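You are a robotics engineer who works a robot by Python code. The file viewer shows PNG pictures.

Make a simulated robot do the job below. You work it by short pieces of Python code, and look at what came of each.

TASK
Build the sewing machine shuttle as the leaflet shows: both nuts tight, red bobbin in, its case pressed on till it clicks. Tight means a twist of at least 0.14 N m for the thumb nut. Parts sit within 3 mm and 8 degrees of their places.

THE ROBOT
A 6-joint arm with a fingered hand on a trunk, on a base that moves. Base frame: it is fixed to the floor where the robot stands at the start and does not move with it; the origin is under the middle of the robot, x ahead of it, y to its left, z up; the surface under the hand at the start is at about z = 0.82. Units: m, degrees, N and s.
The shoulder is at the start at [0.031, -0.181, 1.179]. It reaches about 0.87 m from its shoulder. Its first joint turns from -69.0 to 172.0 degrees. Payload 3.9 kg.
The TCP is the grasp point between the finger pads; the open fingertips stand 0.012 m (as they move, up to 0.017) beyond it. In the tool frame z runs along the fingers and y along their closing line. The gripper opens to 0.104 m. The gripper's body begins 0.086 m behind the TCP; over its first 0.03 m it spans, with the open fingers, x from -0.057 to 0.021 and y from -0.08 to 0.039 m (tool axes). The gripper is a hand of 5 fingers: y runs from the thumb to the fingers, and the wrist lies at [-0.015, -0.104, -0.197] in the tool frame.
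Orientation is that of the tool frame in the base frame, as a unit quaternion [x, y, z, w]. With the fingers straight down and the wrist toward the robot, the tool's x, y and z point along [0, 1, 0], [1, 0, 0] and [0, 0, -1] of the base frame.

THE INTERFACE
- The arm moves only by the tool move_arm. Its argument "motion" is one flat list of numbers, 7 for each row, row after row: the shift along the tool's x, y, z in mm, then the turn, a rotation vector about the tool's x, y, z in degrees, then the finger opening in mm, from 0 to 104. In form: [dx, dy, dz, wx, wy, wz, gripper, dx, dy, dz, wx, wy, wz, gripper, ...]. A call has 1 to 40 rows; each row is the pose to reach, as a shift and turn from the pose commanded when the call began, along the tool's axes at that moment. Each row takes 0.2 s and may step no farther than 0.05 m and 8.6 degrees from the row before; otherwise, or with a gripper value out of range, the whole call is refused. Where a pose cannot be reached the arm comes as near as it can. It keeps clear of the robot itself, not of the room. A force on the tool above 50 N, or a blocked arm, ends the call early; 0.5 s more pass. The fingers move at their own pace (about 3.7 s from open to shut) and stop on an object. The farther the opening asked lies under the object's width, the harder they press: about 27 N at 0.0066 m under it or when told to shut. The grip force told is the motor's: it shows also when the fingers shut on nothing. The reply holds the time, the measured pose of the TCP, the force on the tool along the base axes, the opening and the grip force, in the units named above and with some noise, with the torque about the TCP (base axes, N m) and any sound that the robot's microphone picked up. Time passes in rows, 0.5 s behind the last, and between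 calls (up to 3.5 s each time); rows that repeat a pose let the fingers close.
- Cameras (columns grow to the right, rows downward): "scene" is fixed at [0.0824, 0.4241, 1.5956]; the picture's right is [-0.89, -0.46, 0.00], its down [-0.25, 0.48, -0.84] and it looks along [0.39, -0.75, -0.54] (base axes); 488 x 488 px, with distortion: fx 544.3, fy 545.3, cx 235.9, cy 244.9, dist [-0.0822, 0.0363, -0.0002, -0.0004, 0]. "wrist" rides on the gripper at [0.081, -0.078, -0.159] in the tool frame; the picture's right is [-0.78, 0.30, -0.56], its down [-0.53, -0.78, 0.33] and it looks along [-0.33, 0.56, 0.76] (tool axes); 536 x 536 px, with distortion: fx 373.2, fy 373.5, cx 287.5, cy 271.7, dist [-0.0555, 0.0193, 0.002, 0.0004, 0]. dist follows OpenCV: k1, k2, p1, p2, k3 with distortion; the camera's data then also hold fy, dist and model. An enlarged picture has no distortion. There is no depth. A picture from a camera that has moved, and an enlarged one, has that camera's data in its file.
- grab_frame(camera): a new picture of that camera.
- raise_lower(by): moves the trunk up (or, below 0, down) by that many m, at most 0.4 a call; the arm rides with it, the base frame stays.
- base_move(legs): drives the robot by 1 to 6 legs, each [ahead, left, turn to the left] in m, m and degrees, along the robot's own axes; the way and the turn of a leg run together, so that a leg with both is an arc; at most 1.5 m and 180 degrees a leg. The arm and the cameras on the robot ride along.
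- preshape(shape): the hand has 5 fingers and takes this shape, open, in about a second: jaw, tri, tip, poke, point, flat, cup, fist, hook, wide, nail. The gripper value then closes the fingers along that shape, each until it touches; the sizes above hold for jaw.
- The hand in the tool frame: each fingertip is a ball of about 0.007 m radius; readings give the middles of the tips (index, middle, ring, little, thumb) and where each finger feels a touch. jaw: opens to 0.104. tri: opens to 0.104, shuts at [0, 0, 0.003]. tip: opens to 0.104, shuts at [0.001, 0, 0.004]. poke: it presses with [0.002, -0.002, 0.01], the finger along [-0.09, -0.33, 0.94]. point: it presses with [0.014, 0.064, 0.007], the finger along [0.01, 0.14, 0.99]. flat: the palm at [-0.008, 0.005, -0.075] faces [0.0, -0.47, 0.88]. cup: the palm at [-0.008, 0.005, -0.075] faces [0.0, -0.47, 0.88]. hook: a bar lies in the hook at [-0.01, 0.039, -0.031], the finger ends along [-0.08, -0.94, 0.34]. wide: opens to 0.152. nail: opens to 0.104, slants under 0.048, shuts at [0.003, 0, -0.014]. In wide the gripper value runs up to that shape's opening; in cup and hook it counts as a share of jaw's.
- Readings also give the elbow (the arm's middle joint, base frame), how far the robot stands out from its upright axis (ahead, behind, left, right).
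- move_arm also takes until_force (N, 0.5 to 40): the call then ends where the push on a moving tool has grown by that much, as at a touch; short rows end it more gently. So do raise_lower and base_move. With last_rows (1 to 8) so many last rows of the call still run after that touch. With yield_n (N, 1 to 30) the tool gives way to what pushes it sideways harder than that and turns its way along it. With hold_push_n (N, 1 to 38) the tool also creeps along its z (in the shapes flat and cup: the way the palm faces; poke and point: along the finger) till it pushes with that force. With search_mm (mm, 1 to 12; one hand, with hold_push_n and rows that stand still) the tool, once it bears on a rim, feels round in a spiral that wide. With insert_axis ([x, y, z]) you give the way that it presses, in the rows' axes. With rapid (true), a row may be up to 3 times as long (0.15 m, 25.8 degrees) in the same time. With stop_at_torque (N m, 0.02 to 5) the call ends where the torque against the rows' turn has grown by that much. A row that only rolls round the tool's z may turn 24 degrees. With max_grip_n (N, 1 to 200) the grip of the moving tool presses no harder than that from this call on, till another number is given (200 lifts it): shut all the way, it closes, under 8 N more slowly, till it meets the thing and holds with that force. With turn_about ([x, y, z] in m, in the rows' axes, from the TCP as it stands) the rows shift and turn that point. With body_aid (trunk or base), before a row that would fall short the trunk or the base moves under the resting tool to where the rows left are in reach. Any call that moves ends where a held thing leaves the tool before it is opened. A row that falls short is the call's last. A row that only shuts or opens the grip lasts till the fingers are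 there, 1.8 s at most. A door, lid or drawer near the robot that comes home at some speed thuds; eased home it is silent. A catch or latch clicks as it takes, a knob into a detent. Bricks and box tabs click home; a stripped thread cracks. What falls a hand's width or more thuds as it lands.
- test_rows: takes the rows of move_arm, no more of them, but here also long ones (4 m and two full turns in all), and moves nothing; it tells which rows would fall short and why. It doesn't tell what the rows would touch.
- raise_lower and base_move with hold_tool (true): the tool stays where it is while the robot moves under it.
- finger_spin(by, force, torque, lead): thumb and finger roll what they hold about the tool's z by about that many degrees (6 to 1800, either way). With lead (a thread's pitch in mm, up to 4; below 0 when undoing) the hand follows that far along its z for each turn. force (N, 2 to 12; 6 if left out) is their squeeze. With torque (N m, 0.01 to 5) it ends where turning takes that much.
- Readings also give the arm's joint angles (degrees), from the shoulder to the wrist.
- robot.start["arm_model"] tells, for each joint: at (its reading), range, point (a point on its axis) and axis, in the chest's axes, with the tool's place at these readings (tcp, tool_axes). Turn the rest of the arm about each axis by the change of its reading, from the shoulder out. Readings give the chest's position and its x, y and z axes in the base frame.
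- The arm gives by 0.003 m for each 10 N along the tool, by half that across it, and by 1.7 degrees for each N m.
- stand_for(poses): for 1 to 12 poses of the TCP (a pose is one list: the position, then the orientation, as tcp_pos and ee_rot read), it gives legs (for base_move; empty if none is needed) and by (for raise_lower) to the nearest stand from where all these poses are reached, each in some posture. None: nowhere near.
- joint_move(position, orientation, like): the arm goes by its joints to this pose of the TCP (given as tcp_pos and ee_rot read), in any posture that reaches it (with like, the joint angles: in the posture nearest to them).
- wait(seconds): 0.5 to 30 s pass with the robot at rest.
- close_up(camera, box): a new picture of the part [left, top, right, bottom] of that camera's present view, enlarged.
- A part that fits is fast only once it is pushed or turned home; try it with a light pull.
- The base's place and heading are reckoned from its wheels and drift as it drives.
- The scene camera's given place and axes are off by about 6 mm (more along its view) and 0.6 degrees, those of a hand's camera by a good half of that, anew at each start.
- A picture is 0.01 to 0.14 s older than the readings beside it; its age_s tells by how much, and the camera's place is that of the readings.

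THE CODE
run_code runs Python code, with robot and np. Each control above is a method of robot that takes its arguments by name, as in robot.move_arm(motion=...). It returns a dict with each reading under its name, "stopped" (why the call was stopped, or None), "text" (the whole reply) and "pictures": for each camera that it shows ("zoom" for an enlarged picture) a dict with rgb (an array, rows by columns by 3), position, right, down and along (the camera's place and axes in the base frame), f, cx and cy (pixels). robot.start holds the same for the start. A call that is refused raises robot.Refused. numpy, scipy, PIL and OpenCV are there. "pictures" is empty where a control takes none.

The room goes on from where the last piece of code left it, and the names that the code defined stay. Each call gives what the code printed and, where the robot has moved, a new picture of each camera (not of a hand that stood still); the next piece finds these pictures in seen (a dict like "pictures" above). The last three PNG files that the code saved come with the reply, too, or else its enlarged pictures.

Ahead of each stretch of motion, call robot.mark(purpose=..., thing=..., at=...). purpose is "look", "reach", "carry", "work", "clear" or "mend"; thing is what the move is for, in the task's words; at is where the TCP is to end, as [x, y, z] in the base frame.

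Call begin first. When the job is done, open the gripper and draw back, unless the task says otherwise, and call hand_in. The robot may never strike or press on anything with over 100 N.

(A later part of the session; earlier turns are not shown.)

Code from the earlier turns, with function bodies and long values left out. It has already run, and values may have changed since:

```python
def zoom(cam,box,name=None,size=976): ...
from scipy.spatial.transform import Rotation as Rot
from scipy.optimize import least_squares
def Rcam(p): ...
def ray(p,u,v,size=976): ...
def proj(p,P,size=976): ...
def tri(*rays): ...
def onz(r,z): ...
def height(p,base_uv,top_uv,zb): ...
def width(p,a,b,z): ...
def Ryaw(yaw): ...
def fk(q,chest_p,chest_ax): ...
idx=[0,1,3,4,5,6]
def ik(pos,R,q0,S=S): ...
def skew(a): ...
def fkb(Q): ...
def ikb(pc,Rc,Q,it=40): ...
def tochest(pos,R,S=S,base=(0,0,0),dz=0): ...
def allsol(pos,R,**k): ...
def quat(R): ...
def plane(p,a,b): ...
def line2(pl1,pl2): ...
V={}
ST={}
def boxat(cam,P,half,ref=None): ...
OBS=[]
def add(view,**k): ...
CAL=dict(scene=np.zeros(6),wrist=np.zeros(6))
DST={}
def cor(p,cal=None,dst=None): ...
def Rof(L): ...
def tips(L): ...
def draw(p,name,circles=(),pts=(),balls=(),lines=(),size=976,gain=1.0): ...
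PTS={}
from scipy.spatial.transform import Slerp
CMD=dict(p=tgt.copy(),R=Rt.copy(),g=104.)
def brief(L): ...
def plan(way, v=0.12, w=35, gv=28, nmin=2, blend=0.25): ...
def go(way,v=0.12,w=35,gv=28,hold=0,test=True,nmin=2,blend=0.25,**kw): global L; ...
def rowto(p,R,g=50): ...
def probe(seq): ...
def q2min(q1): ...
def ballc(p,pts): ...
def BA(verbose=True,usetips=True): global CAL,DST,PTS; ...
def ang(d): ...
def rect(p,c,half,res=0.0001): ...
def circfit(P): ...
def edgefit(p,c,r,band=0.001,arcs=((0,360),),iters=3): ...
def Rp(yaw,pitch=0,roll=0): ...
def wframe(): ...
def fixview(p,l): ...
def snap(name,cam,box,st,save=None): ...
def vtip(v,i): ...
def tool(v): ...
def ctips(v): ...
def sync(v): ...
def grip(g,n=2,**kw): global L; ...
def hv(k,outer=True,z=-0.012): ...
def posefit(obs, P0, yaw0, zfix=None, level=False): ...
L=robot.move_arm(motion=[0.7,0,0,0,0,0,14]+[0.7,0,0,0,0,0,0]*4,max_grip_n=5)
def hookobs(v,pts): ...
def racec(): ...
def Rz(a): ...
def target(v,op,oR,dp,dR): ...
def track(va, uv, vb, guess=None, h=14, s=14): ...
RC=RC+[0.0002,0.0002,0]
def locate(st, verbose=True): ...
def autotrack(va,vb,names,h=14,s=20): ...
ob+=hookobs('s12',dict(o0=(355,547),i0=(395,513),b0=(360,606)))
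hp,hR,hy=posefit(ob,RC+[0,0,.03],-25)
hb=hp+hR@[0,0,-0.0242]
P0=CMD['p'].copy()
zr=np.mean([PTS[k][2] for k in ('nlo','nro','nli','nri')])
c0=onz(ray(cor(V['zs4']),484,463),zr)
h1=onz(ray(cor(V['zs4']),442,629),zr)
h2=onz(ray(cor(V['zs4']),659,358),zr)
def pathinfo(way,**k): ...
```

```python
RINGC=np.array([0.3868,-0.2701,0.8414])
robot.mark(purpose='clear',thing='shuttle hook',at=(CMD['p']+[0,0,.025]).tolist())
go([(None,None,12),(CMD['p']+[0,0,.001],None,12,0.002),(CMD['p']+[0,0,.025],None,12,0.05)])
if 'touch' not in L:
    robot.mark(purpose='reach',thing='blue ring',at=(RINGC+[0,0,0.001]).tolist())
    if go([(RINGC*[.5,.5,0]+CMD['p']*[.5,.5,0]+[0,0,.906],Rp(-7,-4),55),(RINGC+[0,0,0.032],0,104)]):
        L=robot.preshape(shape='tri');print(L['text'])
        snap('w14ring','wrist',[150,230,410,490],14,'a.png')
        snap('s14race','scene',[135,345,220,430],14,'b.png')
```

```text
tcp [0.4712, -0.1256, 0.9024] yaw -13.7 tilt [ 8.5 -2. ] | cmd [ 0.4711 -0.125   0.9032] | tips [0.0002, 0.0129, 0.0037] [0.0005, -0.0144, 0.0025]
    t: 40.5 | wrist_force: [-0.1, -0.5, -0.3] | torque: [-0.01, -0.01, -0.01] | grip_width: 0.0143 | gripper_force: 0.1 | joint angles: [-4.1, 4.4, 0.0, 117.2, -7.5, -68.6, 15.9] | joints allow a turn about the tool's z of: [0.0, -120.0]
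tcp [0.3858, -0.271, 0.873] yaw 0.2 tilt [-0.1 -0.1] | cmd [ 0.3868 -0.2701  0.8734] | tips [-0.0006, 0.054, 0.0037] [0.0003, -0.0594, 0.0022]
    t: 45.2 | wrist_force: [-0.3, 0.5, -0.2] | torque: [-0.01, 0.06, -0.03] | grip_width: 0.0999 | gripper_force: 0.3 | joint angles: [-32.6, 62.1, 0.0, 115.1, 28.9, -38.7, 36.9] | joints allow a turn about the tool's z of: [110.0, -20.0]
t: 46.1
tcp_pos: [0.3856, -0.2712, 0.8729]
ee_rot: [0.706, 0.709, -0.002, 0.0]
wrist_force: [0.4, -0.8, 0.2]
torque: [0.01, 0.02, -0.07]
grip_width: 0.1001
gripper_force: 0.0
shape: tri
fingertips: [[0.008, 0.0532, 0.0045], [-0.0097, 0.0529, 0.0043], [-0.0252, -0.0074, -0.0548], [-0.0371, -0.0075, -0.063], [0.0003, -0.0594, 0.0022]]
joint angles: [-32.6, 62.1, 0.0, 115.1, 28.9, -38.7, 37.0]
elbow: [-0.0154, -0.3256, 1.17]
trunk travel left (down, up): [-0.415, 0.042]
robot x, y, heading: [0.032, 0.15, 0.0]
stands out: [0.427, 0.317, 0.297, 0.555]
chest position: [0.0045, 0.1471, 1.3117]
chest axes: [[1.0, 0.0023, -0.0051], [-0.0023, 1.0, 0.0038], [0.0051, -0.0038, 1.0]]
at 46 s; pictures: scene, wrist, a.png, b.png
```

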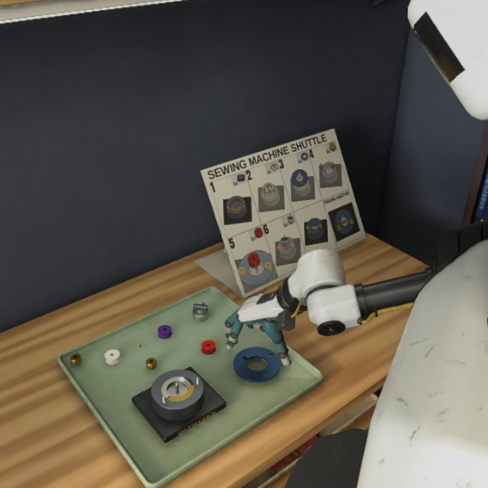

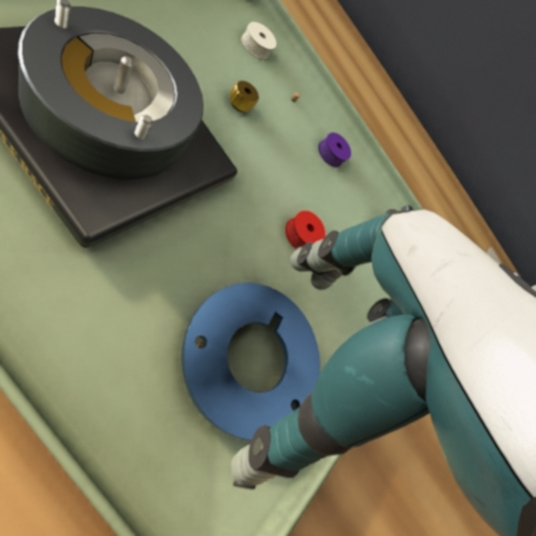

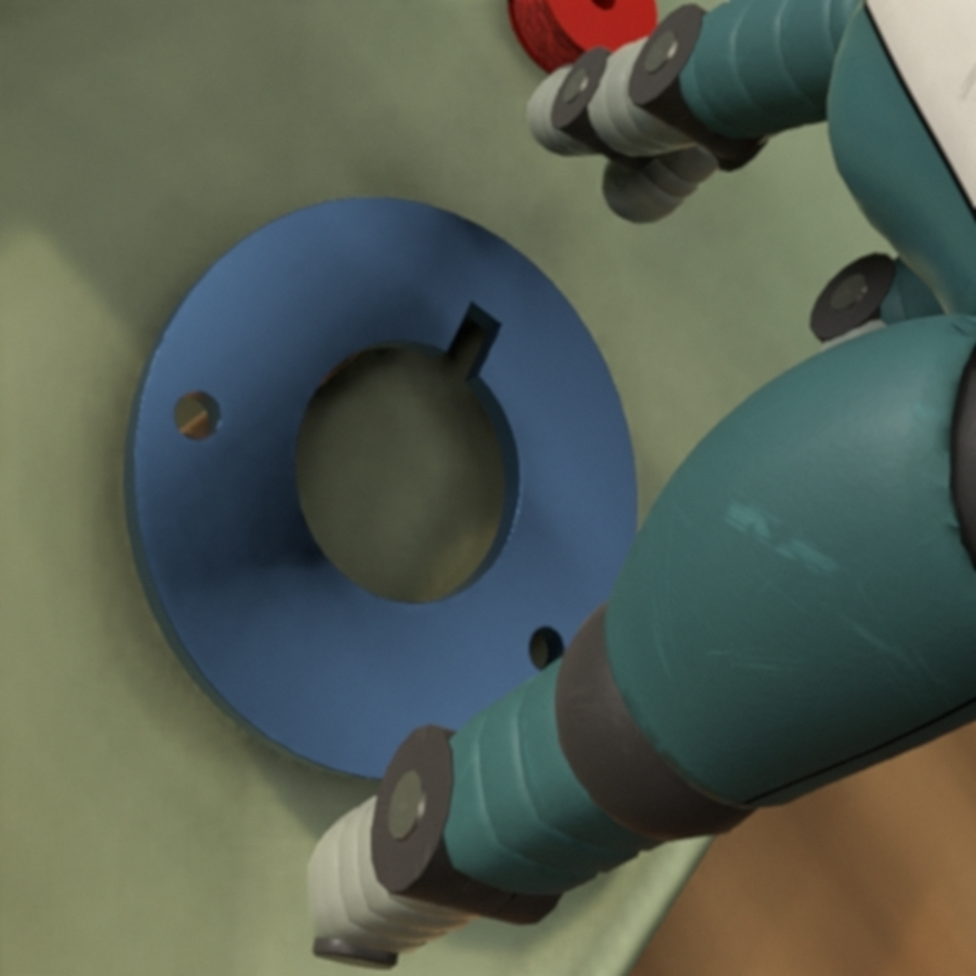

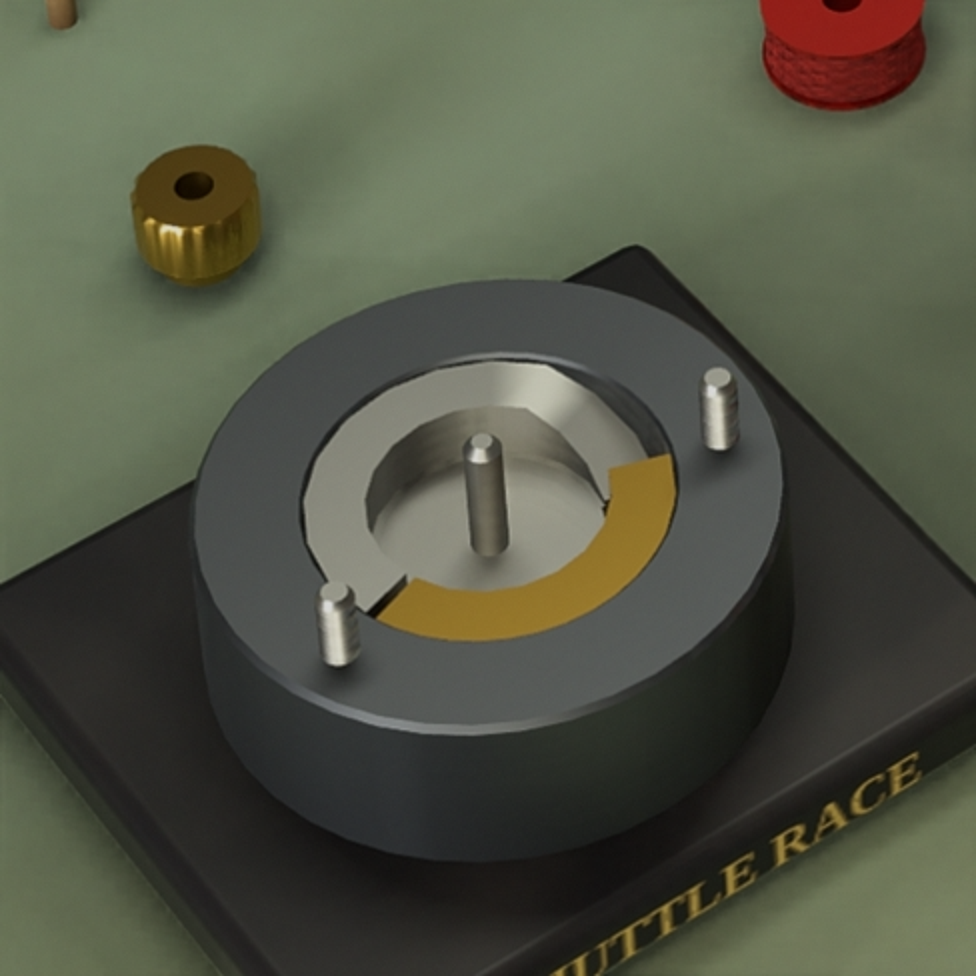

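```python
snap('w14race','wrist',[30,0,190,160],14,'a.png')
snap('w14far','wrist',[170,15,410,255],14,'b.png')
snap('w14ring2','wrist',[175,278,340,443],14,'c.png')
```

```text
at 46 s; pictures: a.png, b.png, c.png
```

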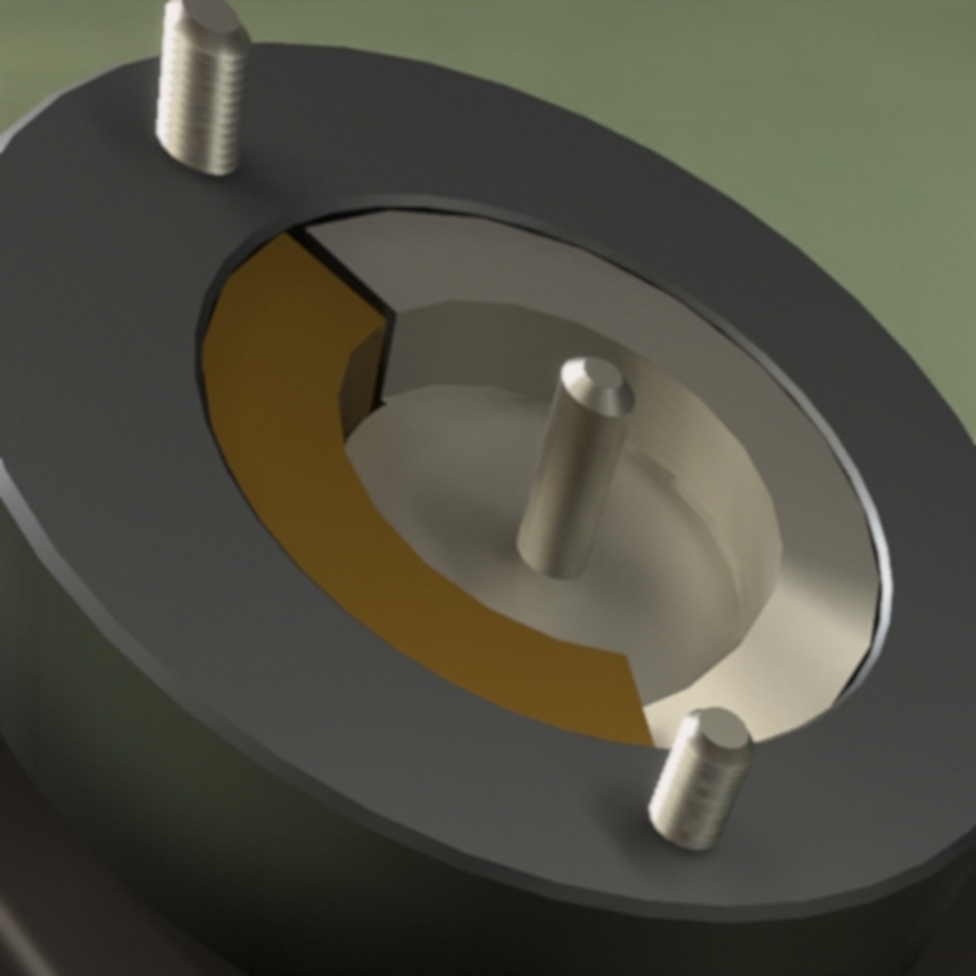

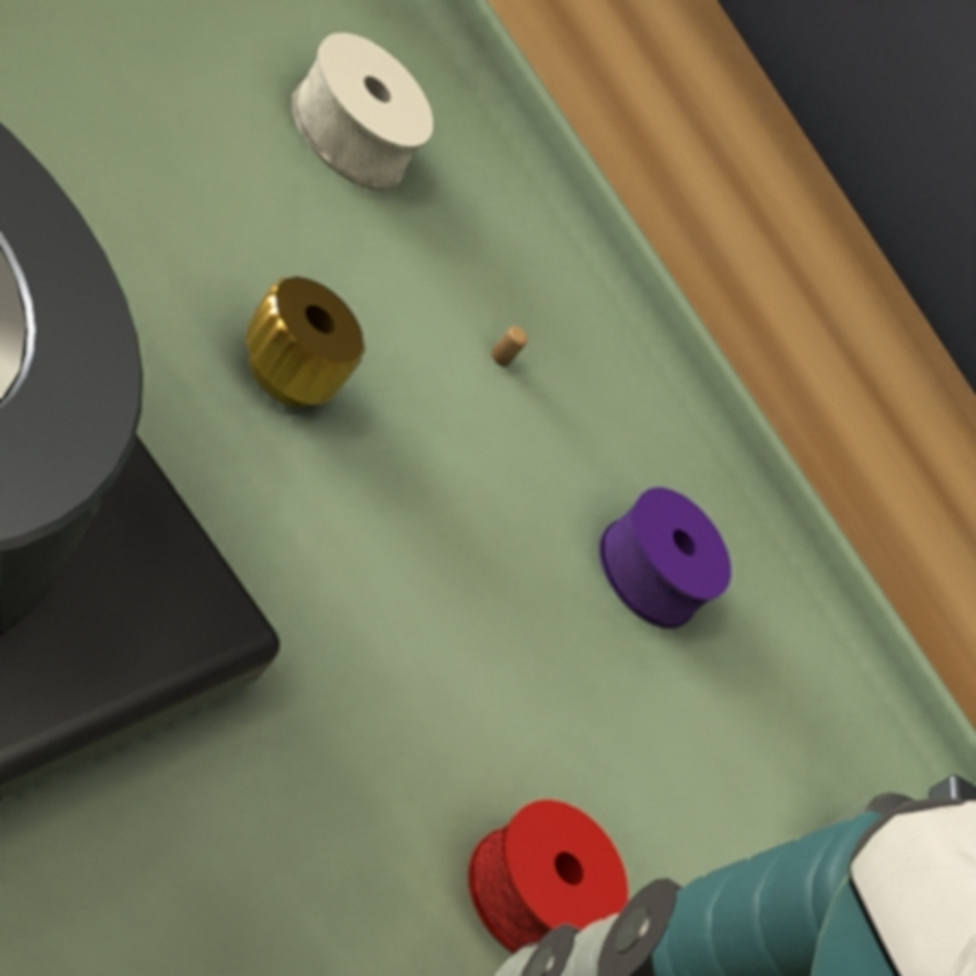

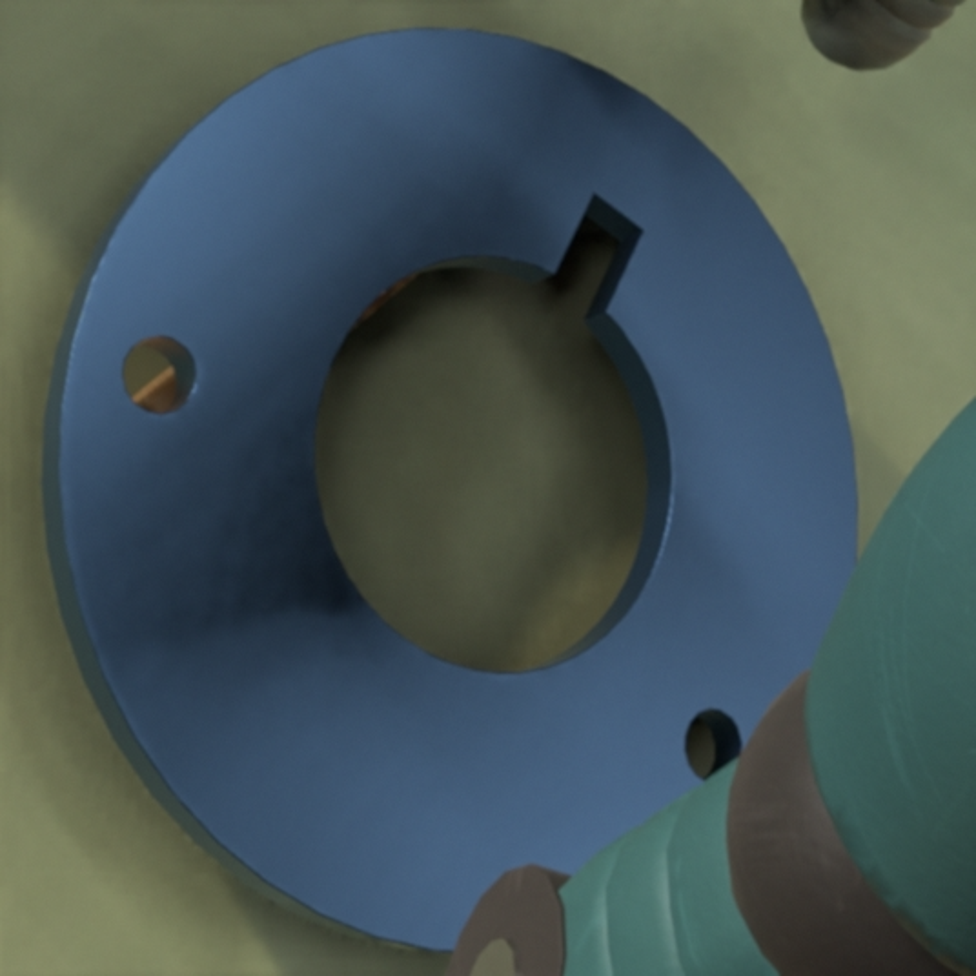

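```python
add('w14race',st2=(721,729),d1o=(285,232),d1i=(386,318),d2i=(626,656),hpin=(600,374))
add('s14race',hpin=(481.5,439.5))
add('w14far',white=(377,89),nutB=(320,319),peg=(517,335),purple=(684,542),red=(569,868))
add('w14ring2',nlo=(594,192),nro=(643,231),nri=(607,314),rh1=(160,375),rh2=(713,745))
add('zs4',rh1=(442,629),rh2=(659,358));add('w1red',red=(793,529))
BA(['nlo','nro','rh1','rh2','st1','st2','hpin','red','nutA','nutB','purple','white'])
zr=np.mean([PTS[k][2] for k in ('nlo','nro','rh1','rh2')])
RINGC=edgefit(V['w14ring2'],[RINGC[0],RINGC[1],zr],0.0205,0.0012,arcs=((20,330),));print(RINGC);RINGC=RINGC[0]
print(edgefit(V['zs4'],RINGC,0.045,0.0012))
RINGY=ang(PTS['rh1']-PTS['rh2'])-90;print(RINGY)
RM={k:Rz(-RINGY)@(PTS[k]-RINGC) for k in ('nlo','nro','nli','nri','rh1','rh2')};print(RM)
print(tool('w14ring2'))
```

```text
scene [ 5.63  4.08  7.61 -0.05  0.4   0.27] [2.53 2.14 3.45 0.11 0.16 0.12]
wrist [-2.33 -5.   -2.91 -0.31 -0.07  0.13] [0.46 0.58 1.19 0.14 0.12 0.13]
{1: [-0.49, 0.49, 0.66, -0.06, -0.03, -0.01], 2: [0.38, -0.06, -0.98, -0.03, -0.04, 0.0], 3: [0.54, -0.78, 0.54, -0.01, -0.01, 0.01], 4: [-0.09, 0.61, -0.12, 0.0, 0.01, 0.02], 6: [-0.08, 0.24, 0.3, 0.03, 0.03, -0.03], 7: [-0.53, -0.37, 0.1, -0.01, 0.03, 0.02], 10: [-0.01, -0.88, -0.04, -0.02, 0.0, 0.01], 11: [-0.1, 0.6, -0.78, 0.06, 0.02, -0.01], 12: [-0.85, 0.24, -0.53, 0.02, 0.03, -0.01], 13: [0.42, 0.13, 0.17, 0.0, -0.02, 0.01], 14: [0.67, -0.04, 0.28, 0.02, -0.02, -0.04]}
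hpin [ 0.472  -0.1248  0.8816] [0.5 0.6 0.8]
nlo [ 0.4178 -0.2701  0.8405] [0.7 0.8 0.9]
nro [ 0.4172 -0.2774  0.8404] [0.7 0.8 1. ]
nutA [ 0.7043 -0.1215  0.8439] [0.7 0.8 0.9]
nutB [ 0.5673 -0.1805  0.8437] [0.5 0.6 0.8]
purple [ 0.5967 -0.2714  0.8408] [0.5 0.7 0.8]
red [ 0.4936 -0.2729  0.8408] [0.6 0.7 0.9]
rh1 [ 0.377  -0.2356  0.8405] [0.8 0.8 1. ]
rh2 [ 0.371  -0.3041  0.841 ] [0.9 1.2 1.5]
st1 [ 0.4746 -0.0883  0.8837] [0.5 0.6 0.7]
st2 [ 0.4455 -0.1509  0.8835] [0.5 0.6 0.8]
white [ 0.6475 -0.1624  0.8408] [0.5 0.6 0.8]
rms 0.52 [('zs1', 'd1o', [-3.5, -0.1])] tips [[-8.0, -1.0], [2.0, 1.0], [5.0, 3.0], [2.0, 1.0], [-0.0, -8.0]]
(array([ 0.3865, -0.271 ,  0.8406]), np.float64(0.02056), 0.067, 104)
(array([ 0.3866, -0.271 ,  0.8406]), np.float64(0.04532), 0.063, 120)
-4.989069676851827
{'nlo': array([ 0.0312,  0.0036, -0.0001]), 'nro': array([ 0.0312, -0.0037, -0.0002]), 'nli': array([0.0203, 0.0038, 0.    ]), 'nri': array([ 0.0204, -0.004 , -0.0005]), 'rh1': array([-0.0125,  0.0344, -0.0001]), 'rh2': array([-0.0125, -0.0343,  0.0004])}
(array([ 0.3866, -0.2704,  0.8734]), array([[-0.0036,  1.    , -0.0027],
       [ 1.    ,  0.0036, -0.002 ],
       [-0.002 , -0.0027, -1.    ]]))
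at 46 s; pictures: none, as the robot has not moved
```

```python
sync('w14ring2')
Rg=Rp(0,-1.2)
Pg=RINGC-[0,0,0.0024]-Rg@np.array([-0.0004,-0.002,0.0033])
robot.mark(purpose='reach',thing='blue ring',at=Pg.tolist())
go([(Pg+[0,0,0.014],Rg,None,0.04),(Pg,Rg,None,0.02)],until_force=4)
snap('w15ring','wrist',[185,235,435,485],15);snap('s15','scene',[212,325,302,415],15)
T=ctips('w15ring');print((T[[0,1,4]]-RINGC)*1000)
for v,f in (('w15ring','a.png'),('s15','b.png')): draw(V[v],f,balls=[(T[0],.0064),(T[1],.0064),(T[4],.0078)],pts=[PTS[k] for k in RM])
```

```text
tcp [0.3902, -0.2694, 0.8411] yaw -0.2 tilt [1.1 0.1] | cmd [ 0.3884 -0.2706  0.8416] | tips [0.008, 0.0532, 0.0045] [0.0003, -0.0594, 0.0022]
    t: 48.4 | wrist_force: [0.5, -1.0, 0.9] | torque: [0.02, 0.02, -0.02] | grip_width: 0.1023 | gripper_force: 0.0 | joint angles: [-26.8, 50.7, 0.0, 110.4, 29.4, -40.9, 25.1] | joints allow a turn about the tool's z of: [120.0, -120.0]
[[ 57.4457   9.0131  -3.1684]
 [ 63.3469  -7.9191  -2.5865]
 [-55.2164   1.9027  -2.9495]]
at 48 s; pictures: scene, wrist, a.png, b.png
```

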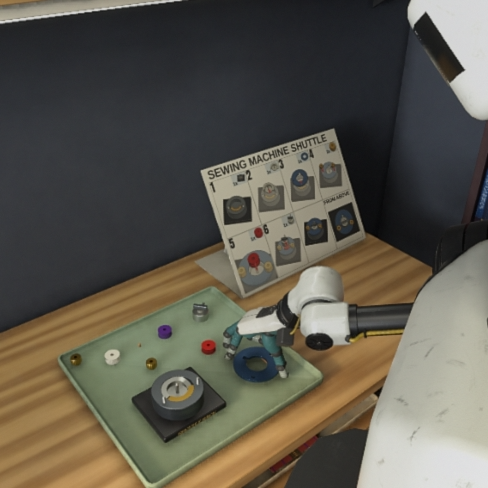

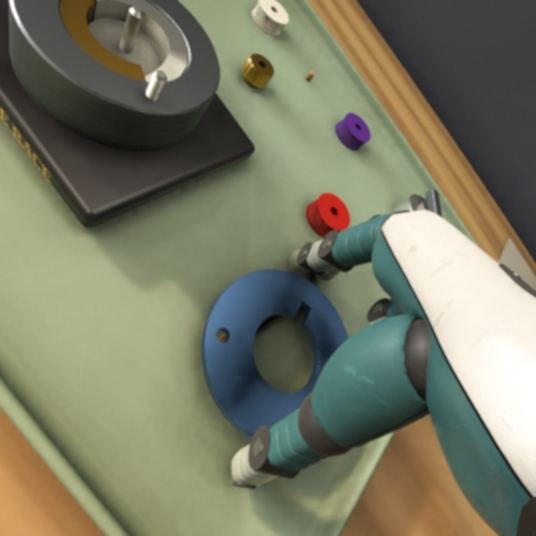

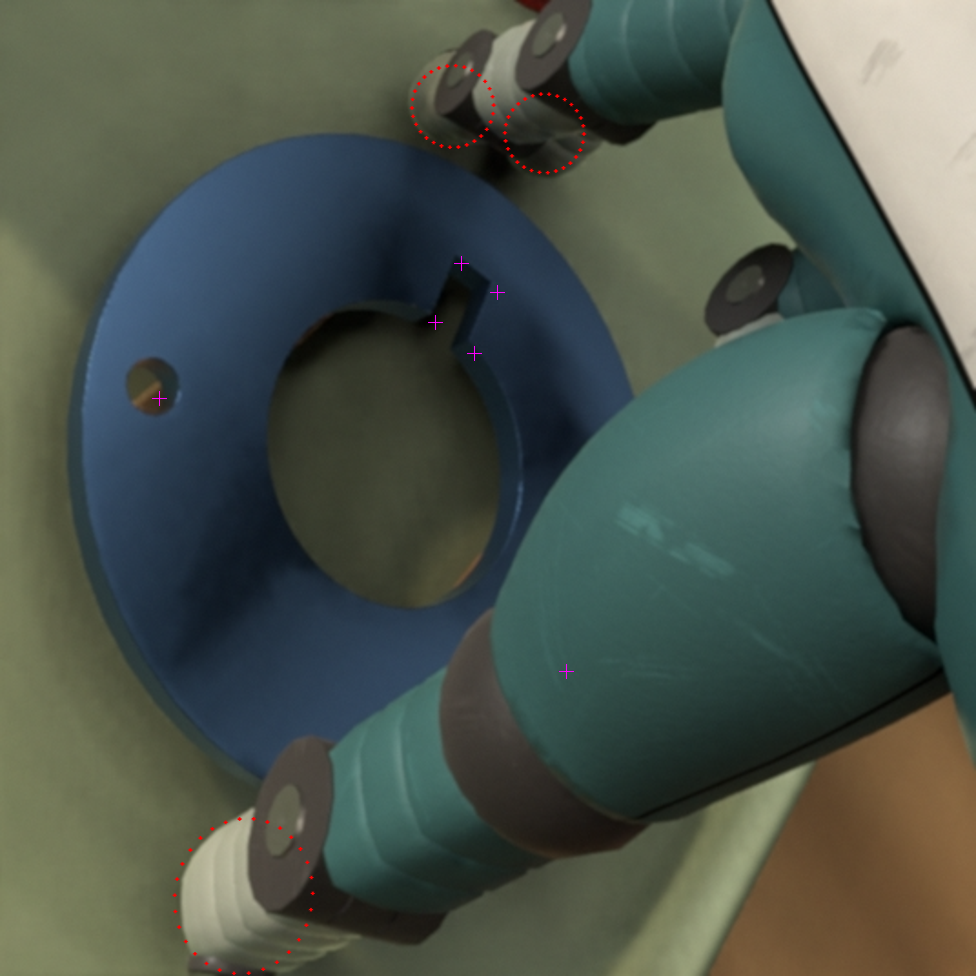

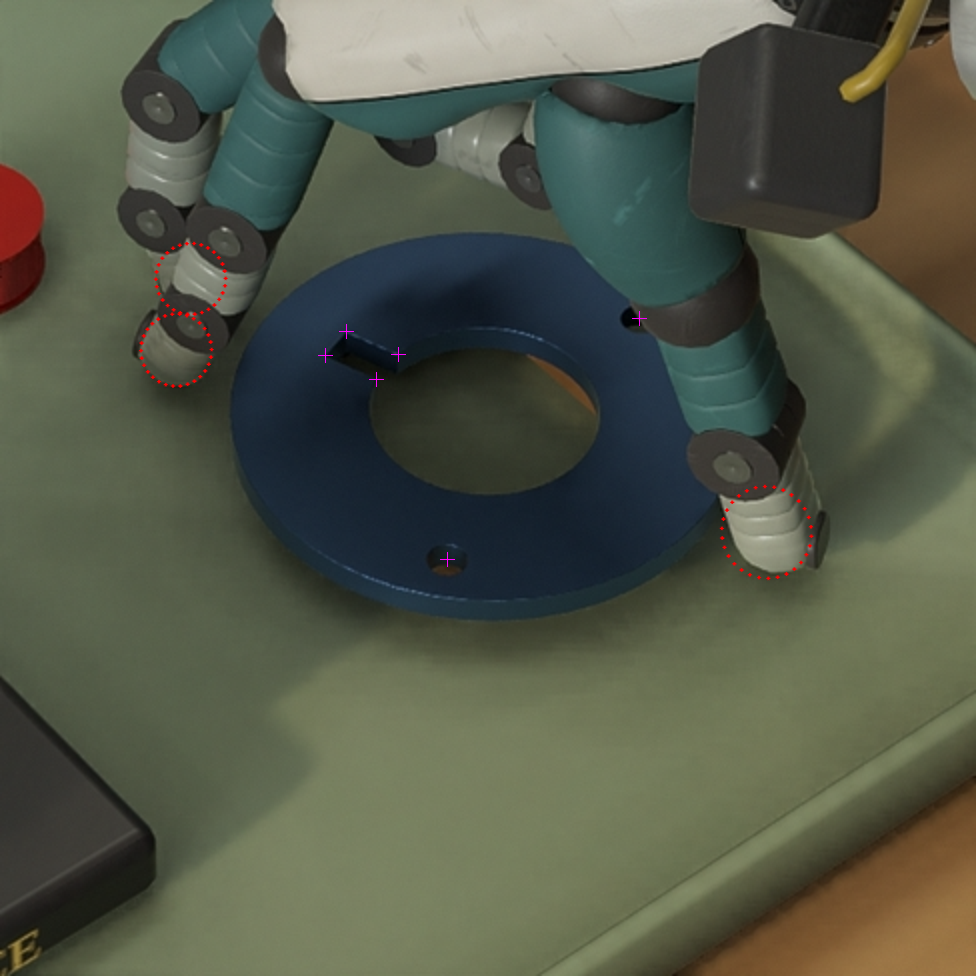

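```python
add('w15ring',rh1=(152.5,386.5),nlo=(459,255),nro=(491,281));locate(15)
T=ctips('w15ring');print((T[[0,1,4]]-RINGC)*1000)
sync('w15ring')
grip(0,3,max_grip_n=8)
print(L['fingertips'])
snap('w16ring','wrist',[185,235,435,485],16,'a.png');snap('s16','scene',[212,325,302,415],16,'b.png')
```

```text
station 15 [-0.64 -1.39 -0.39 -0.01  0.02 -0.01] res [ 0.5  0.1 -2.8 -1.2  1.5  1.4]
[[ 56.75     7.5847  -3.5888]
 [ 62.6494  -9.3481  -3.0058]
 [-55.9128   0.4875  -3.3362]]
tcp [0.3897, -0.2693, 0.8411] yaw -0.2 tilt [1.1 0.1] | cmd [ 0.3899 -0.2711  0.8406] | tips [0.0083, 0.0475, 0.0042] [0.0005, -0.053, 0.0038]
    t: 50.2 | wrist_force: [1.3, 0.4, 0.3] | mean force: [0.25, -0.04, 0.44] | torque: [-0.01, 0.02, 0.03] | grip_width: 0.0863 | gripper_force: 8.0 | touch: [[0.0069, 0.043, 0.0035], [-0.0092, 0.043, 0.0046], -, -, [-0.0012, -0.0468, 0.0001]] | joint angles: [-26.9, 50.9, 0.0, 110.4, 29.3, -40.8, 25.2] | joints allow a turn about the tool's z of: [120.0, -120.0]
[[0.0083, 0.0475, 0.0042], [-0.0085, 0.0477, 0.0036], [-0.0252, -0.0072, -0.0629], [-0.0363, -0.0072, -0.0681], [0.0005, -0.053, 0.0038]]
at 50 s; pictures: scene, wrist, a.png, b.png
```

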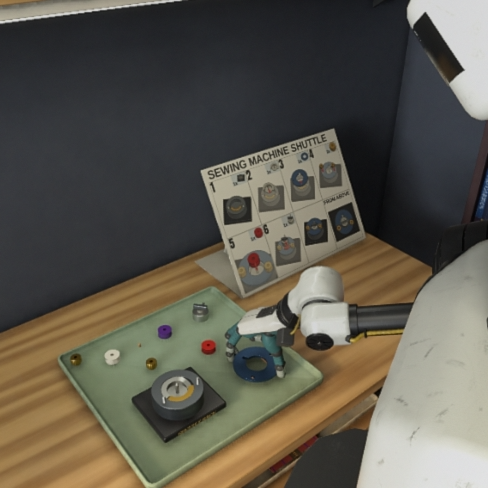

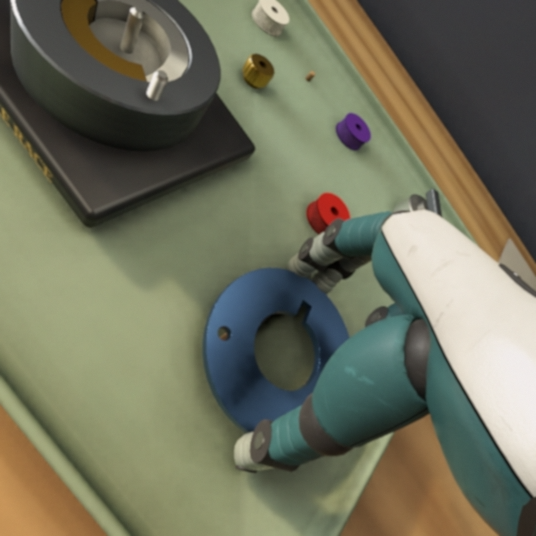

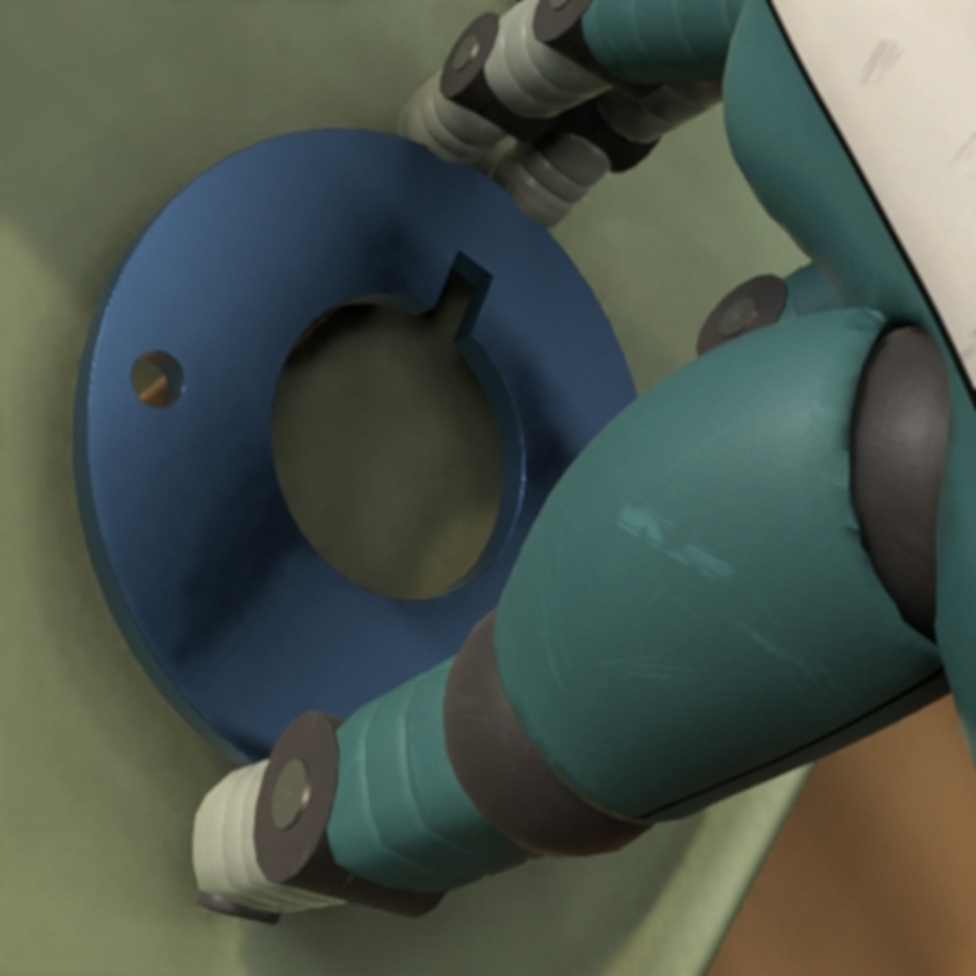

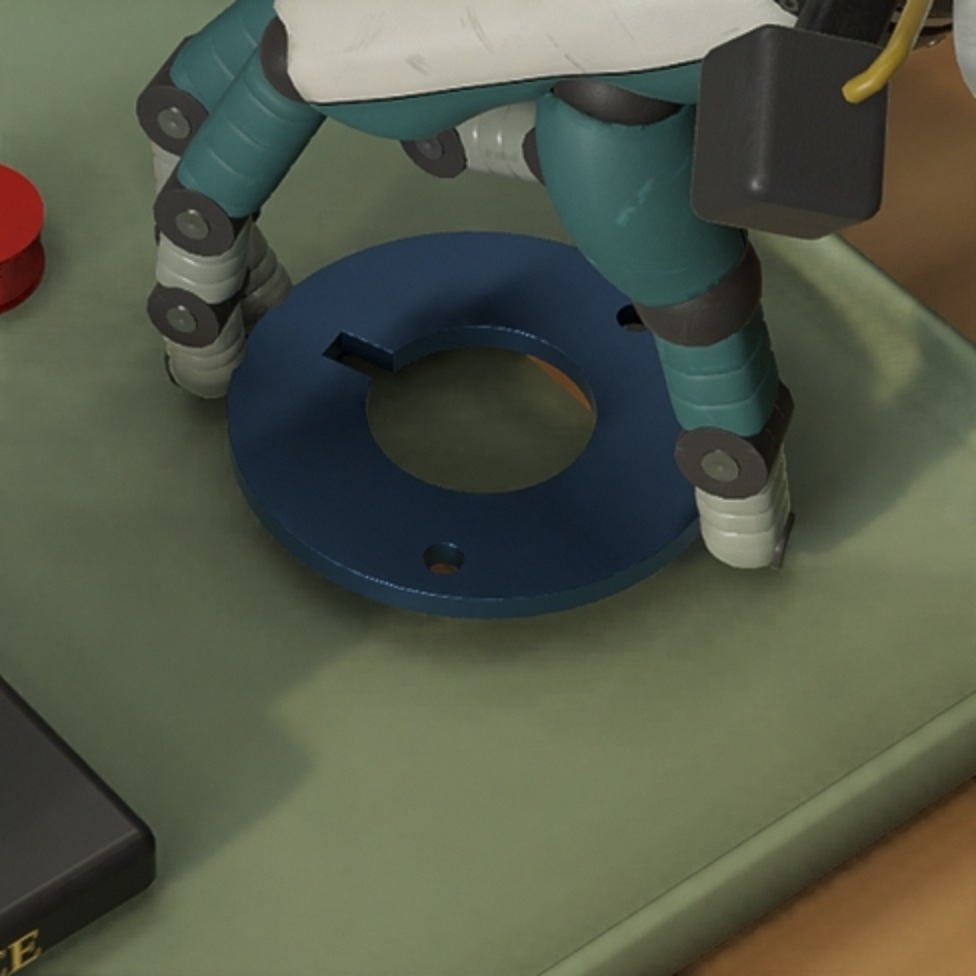

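```python
RM=dict(nlo=np.array([.0312,.00365,0]),nro=np.array([.0312,-.00365,0]),nli=np.array([.0202,.00365,0]),nri=np.array([.0202,-.00365,0]),rh1=np.array([-.0125,.0344,0]),rh2=np.array([-.0125,-.0344,0]))
def ringobs(v,**k): return [(v,RM[n],np.array(uv,float)) for n,uv in k.items()]
rp,rR,ry=posefit(ringobs('w16ring',rh1=(158,379),nlo=(460,249),nro=(493,276)),RINGC,-5,zfix=RINGC[2]+tool('w16ring')[0][2]-tool('w15ring')[0][2],level=True)
RC,RDIR=racec();print(RC,RDIR)
Pt,Rt=target('w16ring',rp,rR,RC+[0,0,0.0134+0.0045+0.004],Rz(RDIR));print(Pt,ang(Rt[:,1]))
robot.mark(purpose='carry',thing='blue ring',at=(Pt-[0,0,0.017]).tolist())
P0=CMD['p'].copy();P1=P0*0.6+Pt*0.4;P1[2]=Pt[2]+0.007
def mid(Ra,Rb,s): return Slerp([0,1],Rot.from_matrix(np.array([Ra,Rb])))(s).as_matrix()
if go([(P0+[0,0,0.022],None,None,0.04),(P1,mid(CMD['R'],Rt,.4),None),(Pt+[0,0,0.006],Rt,None),(Pt,Rt,None,0.015)],v=0.08):
    snap('w17ring','wrist',[170,240,390,460],17,'a.png');snap('s17','scene',[135,345,220,430],17,'b.png')
    snap('w17far','wrist',[190,100,380,290],17,'c.png')
```

```text
pos [ 0.3877 -0.2696  0.841 ] tilt(rx,ry) [0. 0.] yaw -5.0 rms 0.97
[ 0.4715 -0.1249  0.8702] -24.945552322680143
[ 0.4737 -0.1258  0.892 ] -20.197201998865527
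tcp [0.4744, -0.1255, 0.891] yaw -19.8 tilt [ 1.3 -0.3] | cmd [ 0.4737 -0.1258  0.892 ] | tips [0.0087, 0.0466, 0.0037] [-0.0015, -0.0533, 0.0026]
    t: 54.6 | wrist_force: [0.5, 0.2, -2.6] | torque: [0.03, 0.01, -0.02] | grip_width: 0.0862 | gripper_force: 8.6 | touch: [[0.0076, 0.0425, 0.0033], [-0.0078, 0.0428, 0.0039], -, -, [-0.0003, -0.0481, -0.0001]] | joint angles: [1.0, 2.6, 0.0, 112.5, -10.5, -77.0, 19.9] | joints allow a turn about the tool's z of: [10.0, -120.0]
at 55 s; pictures: scene, wrist, a.png, b.png, c.png
```

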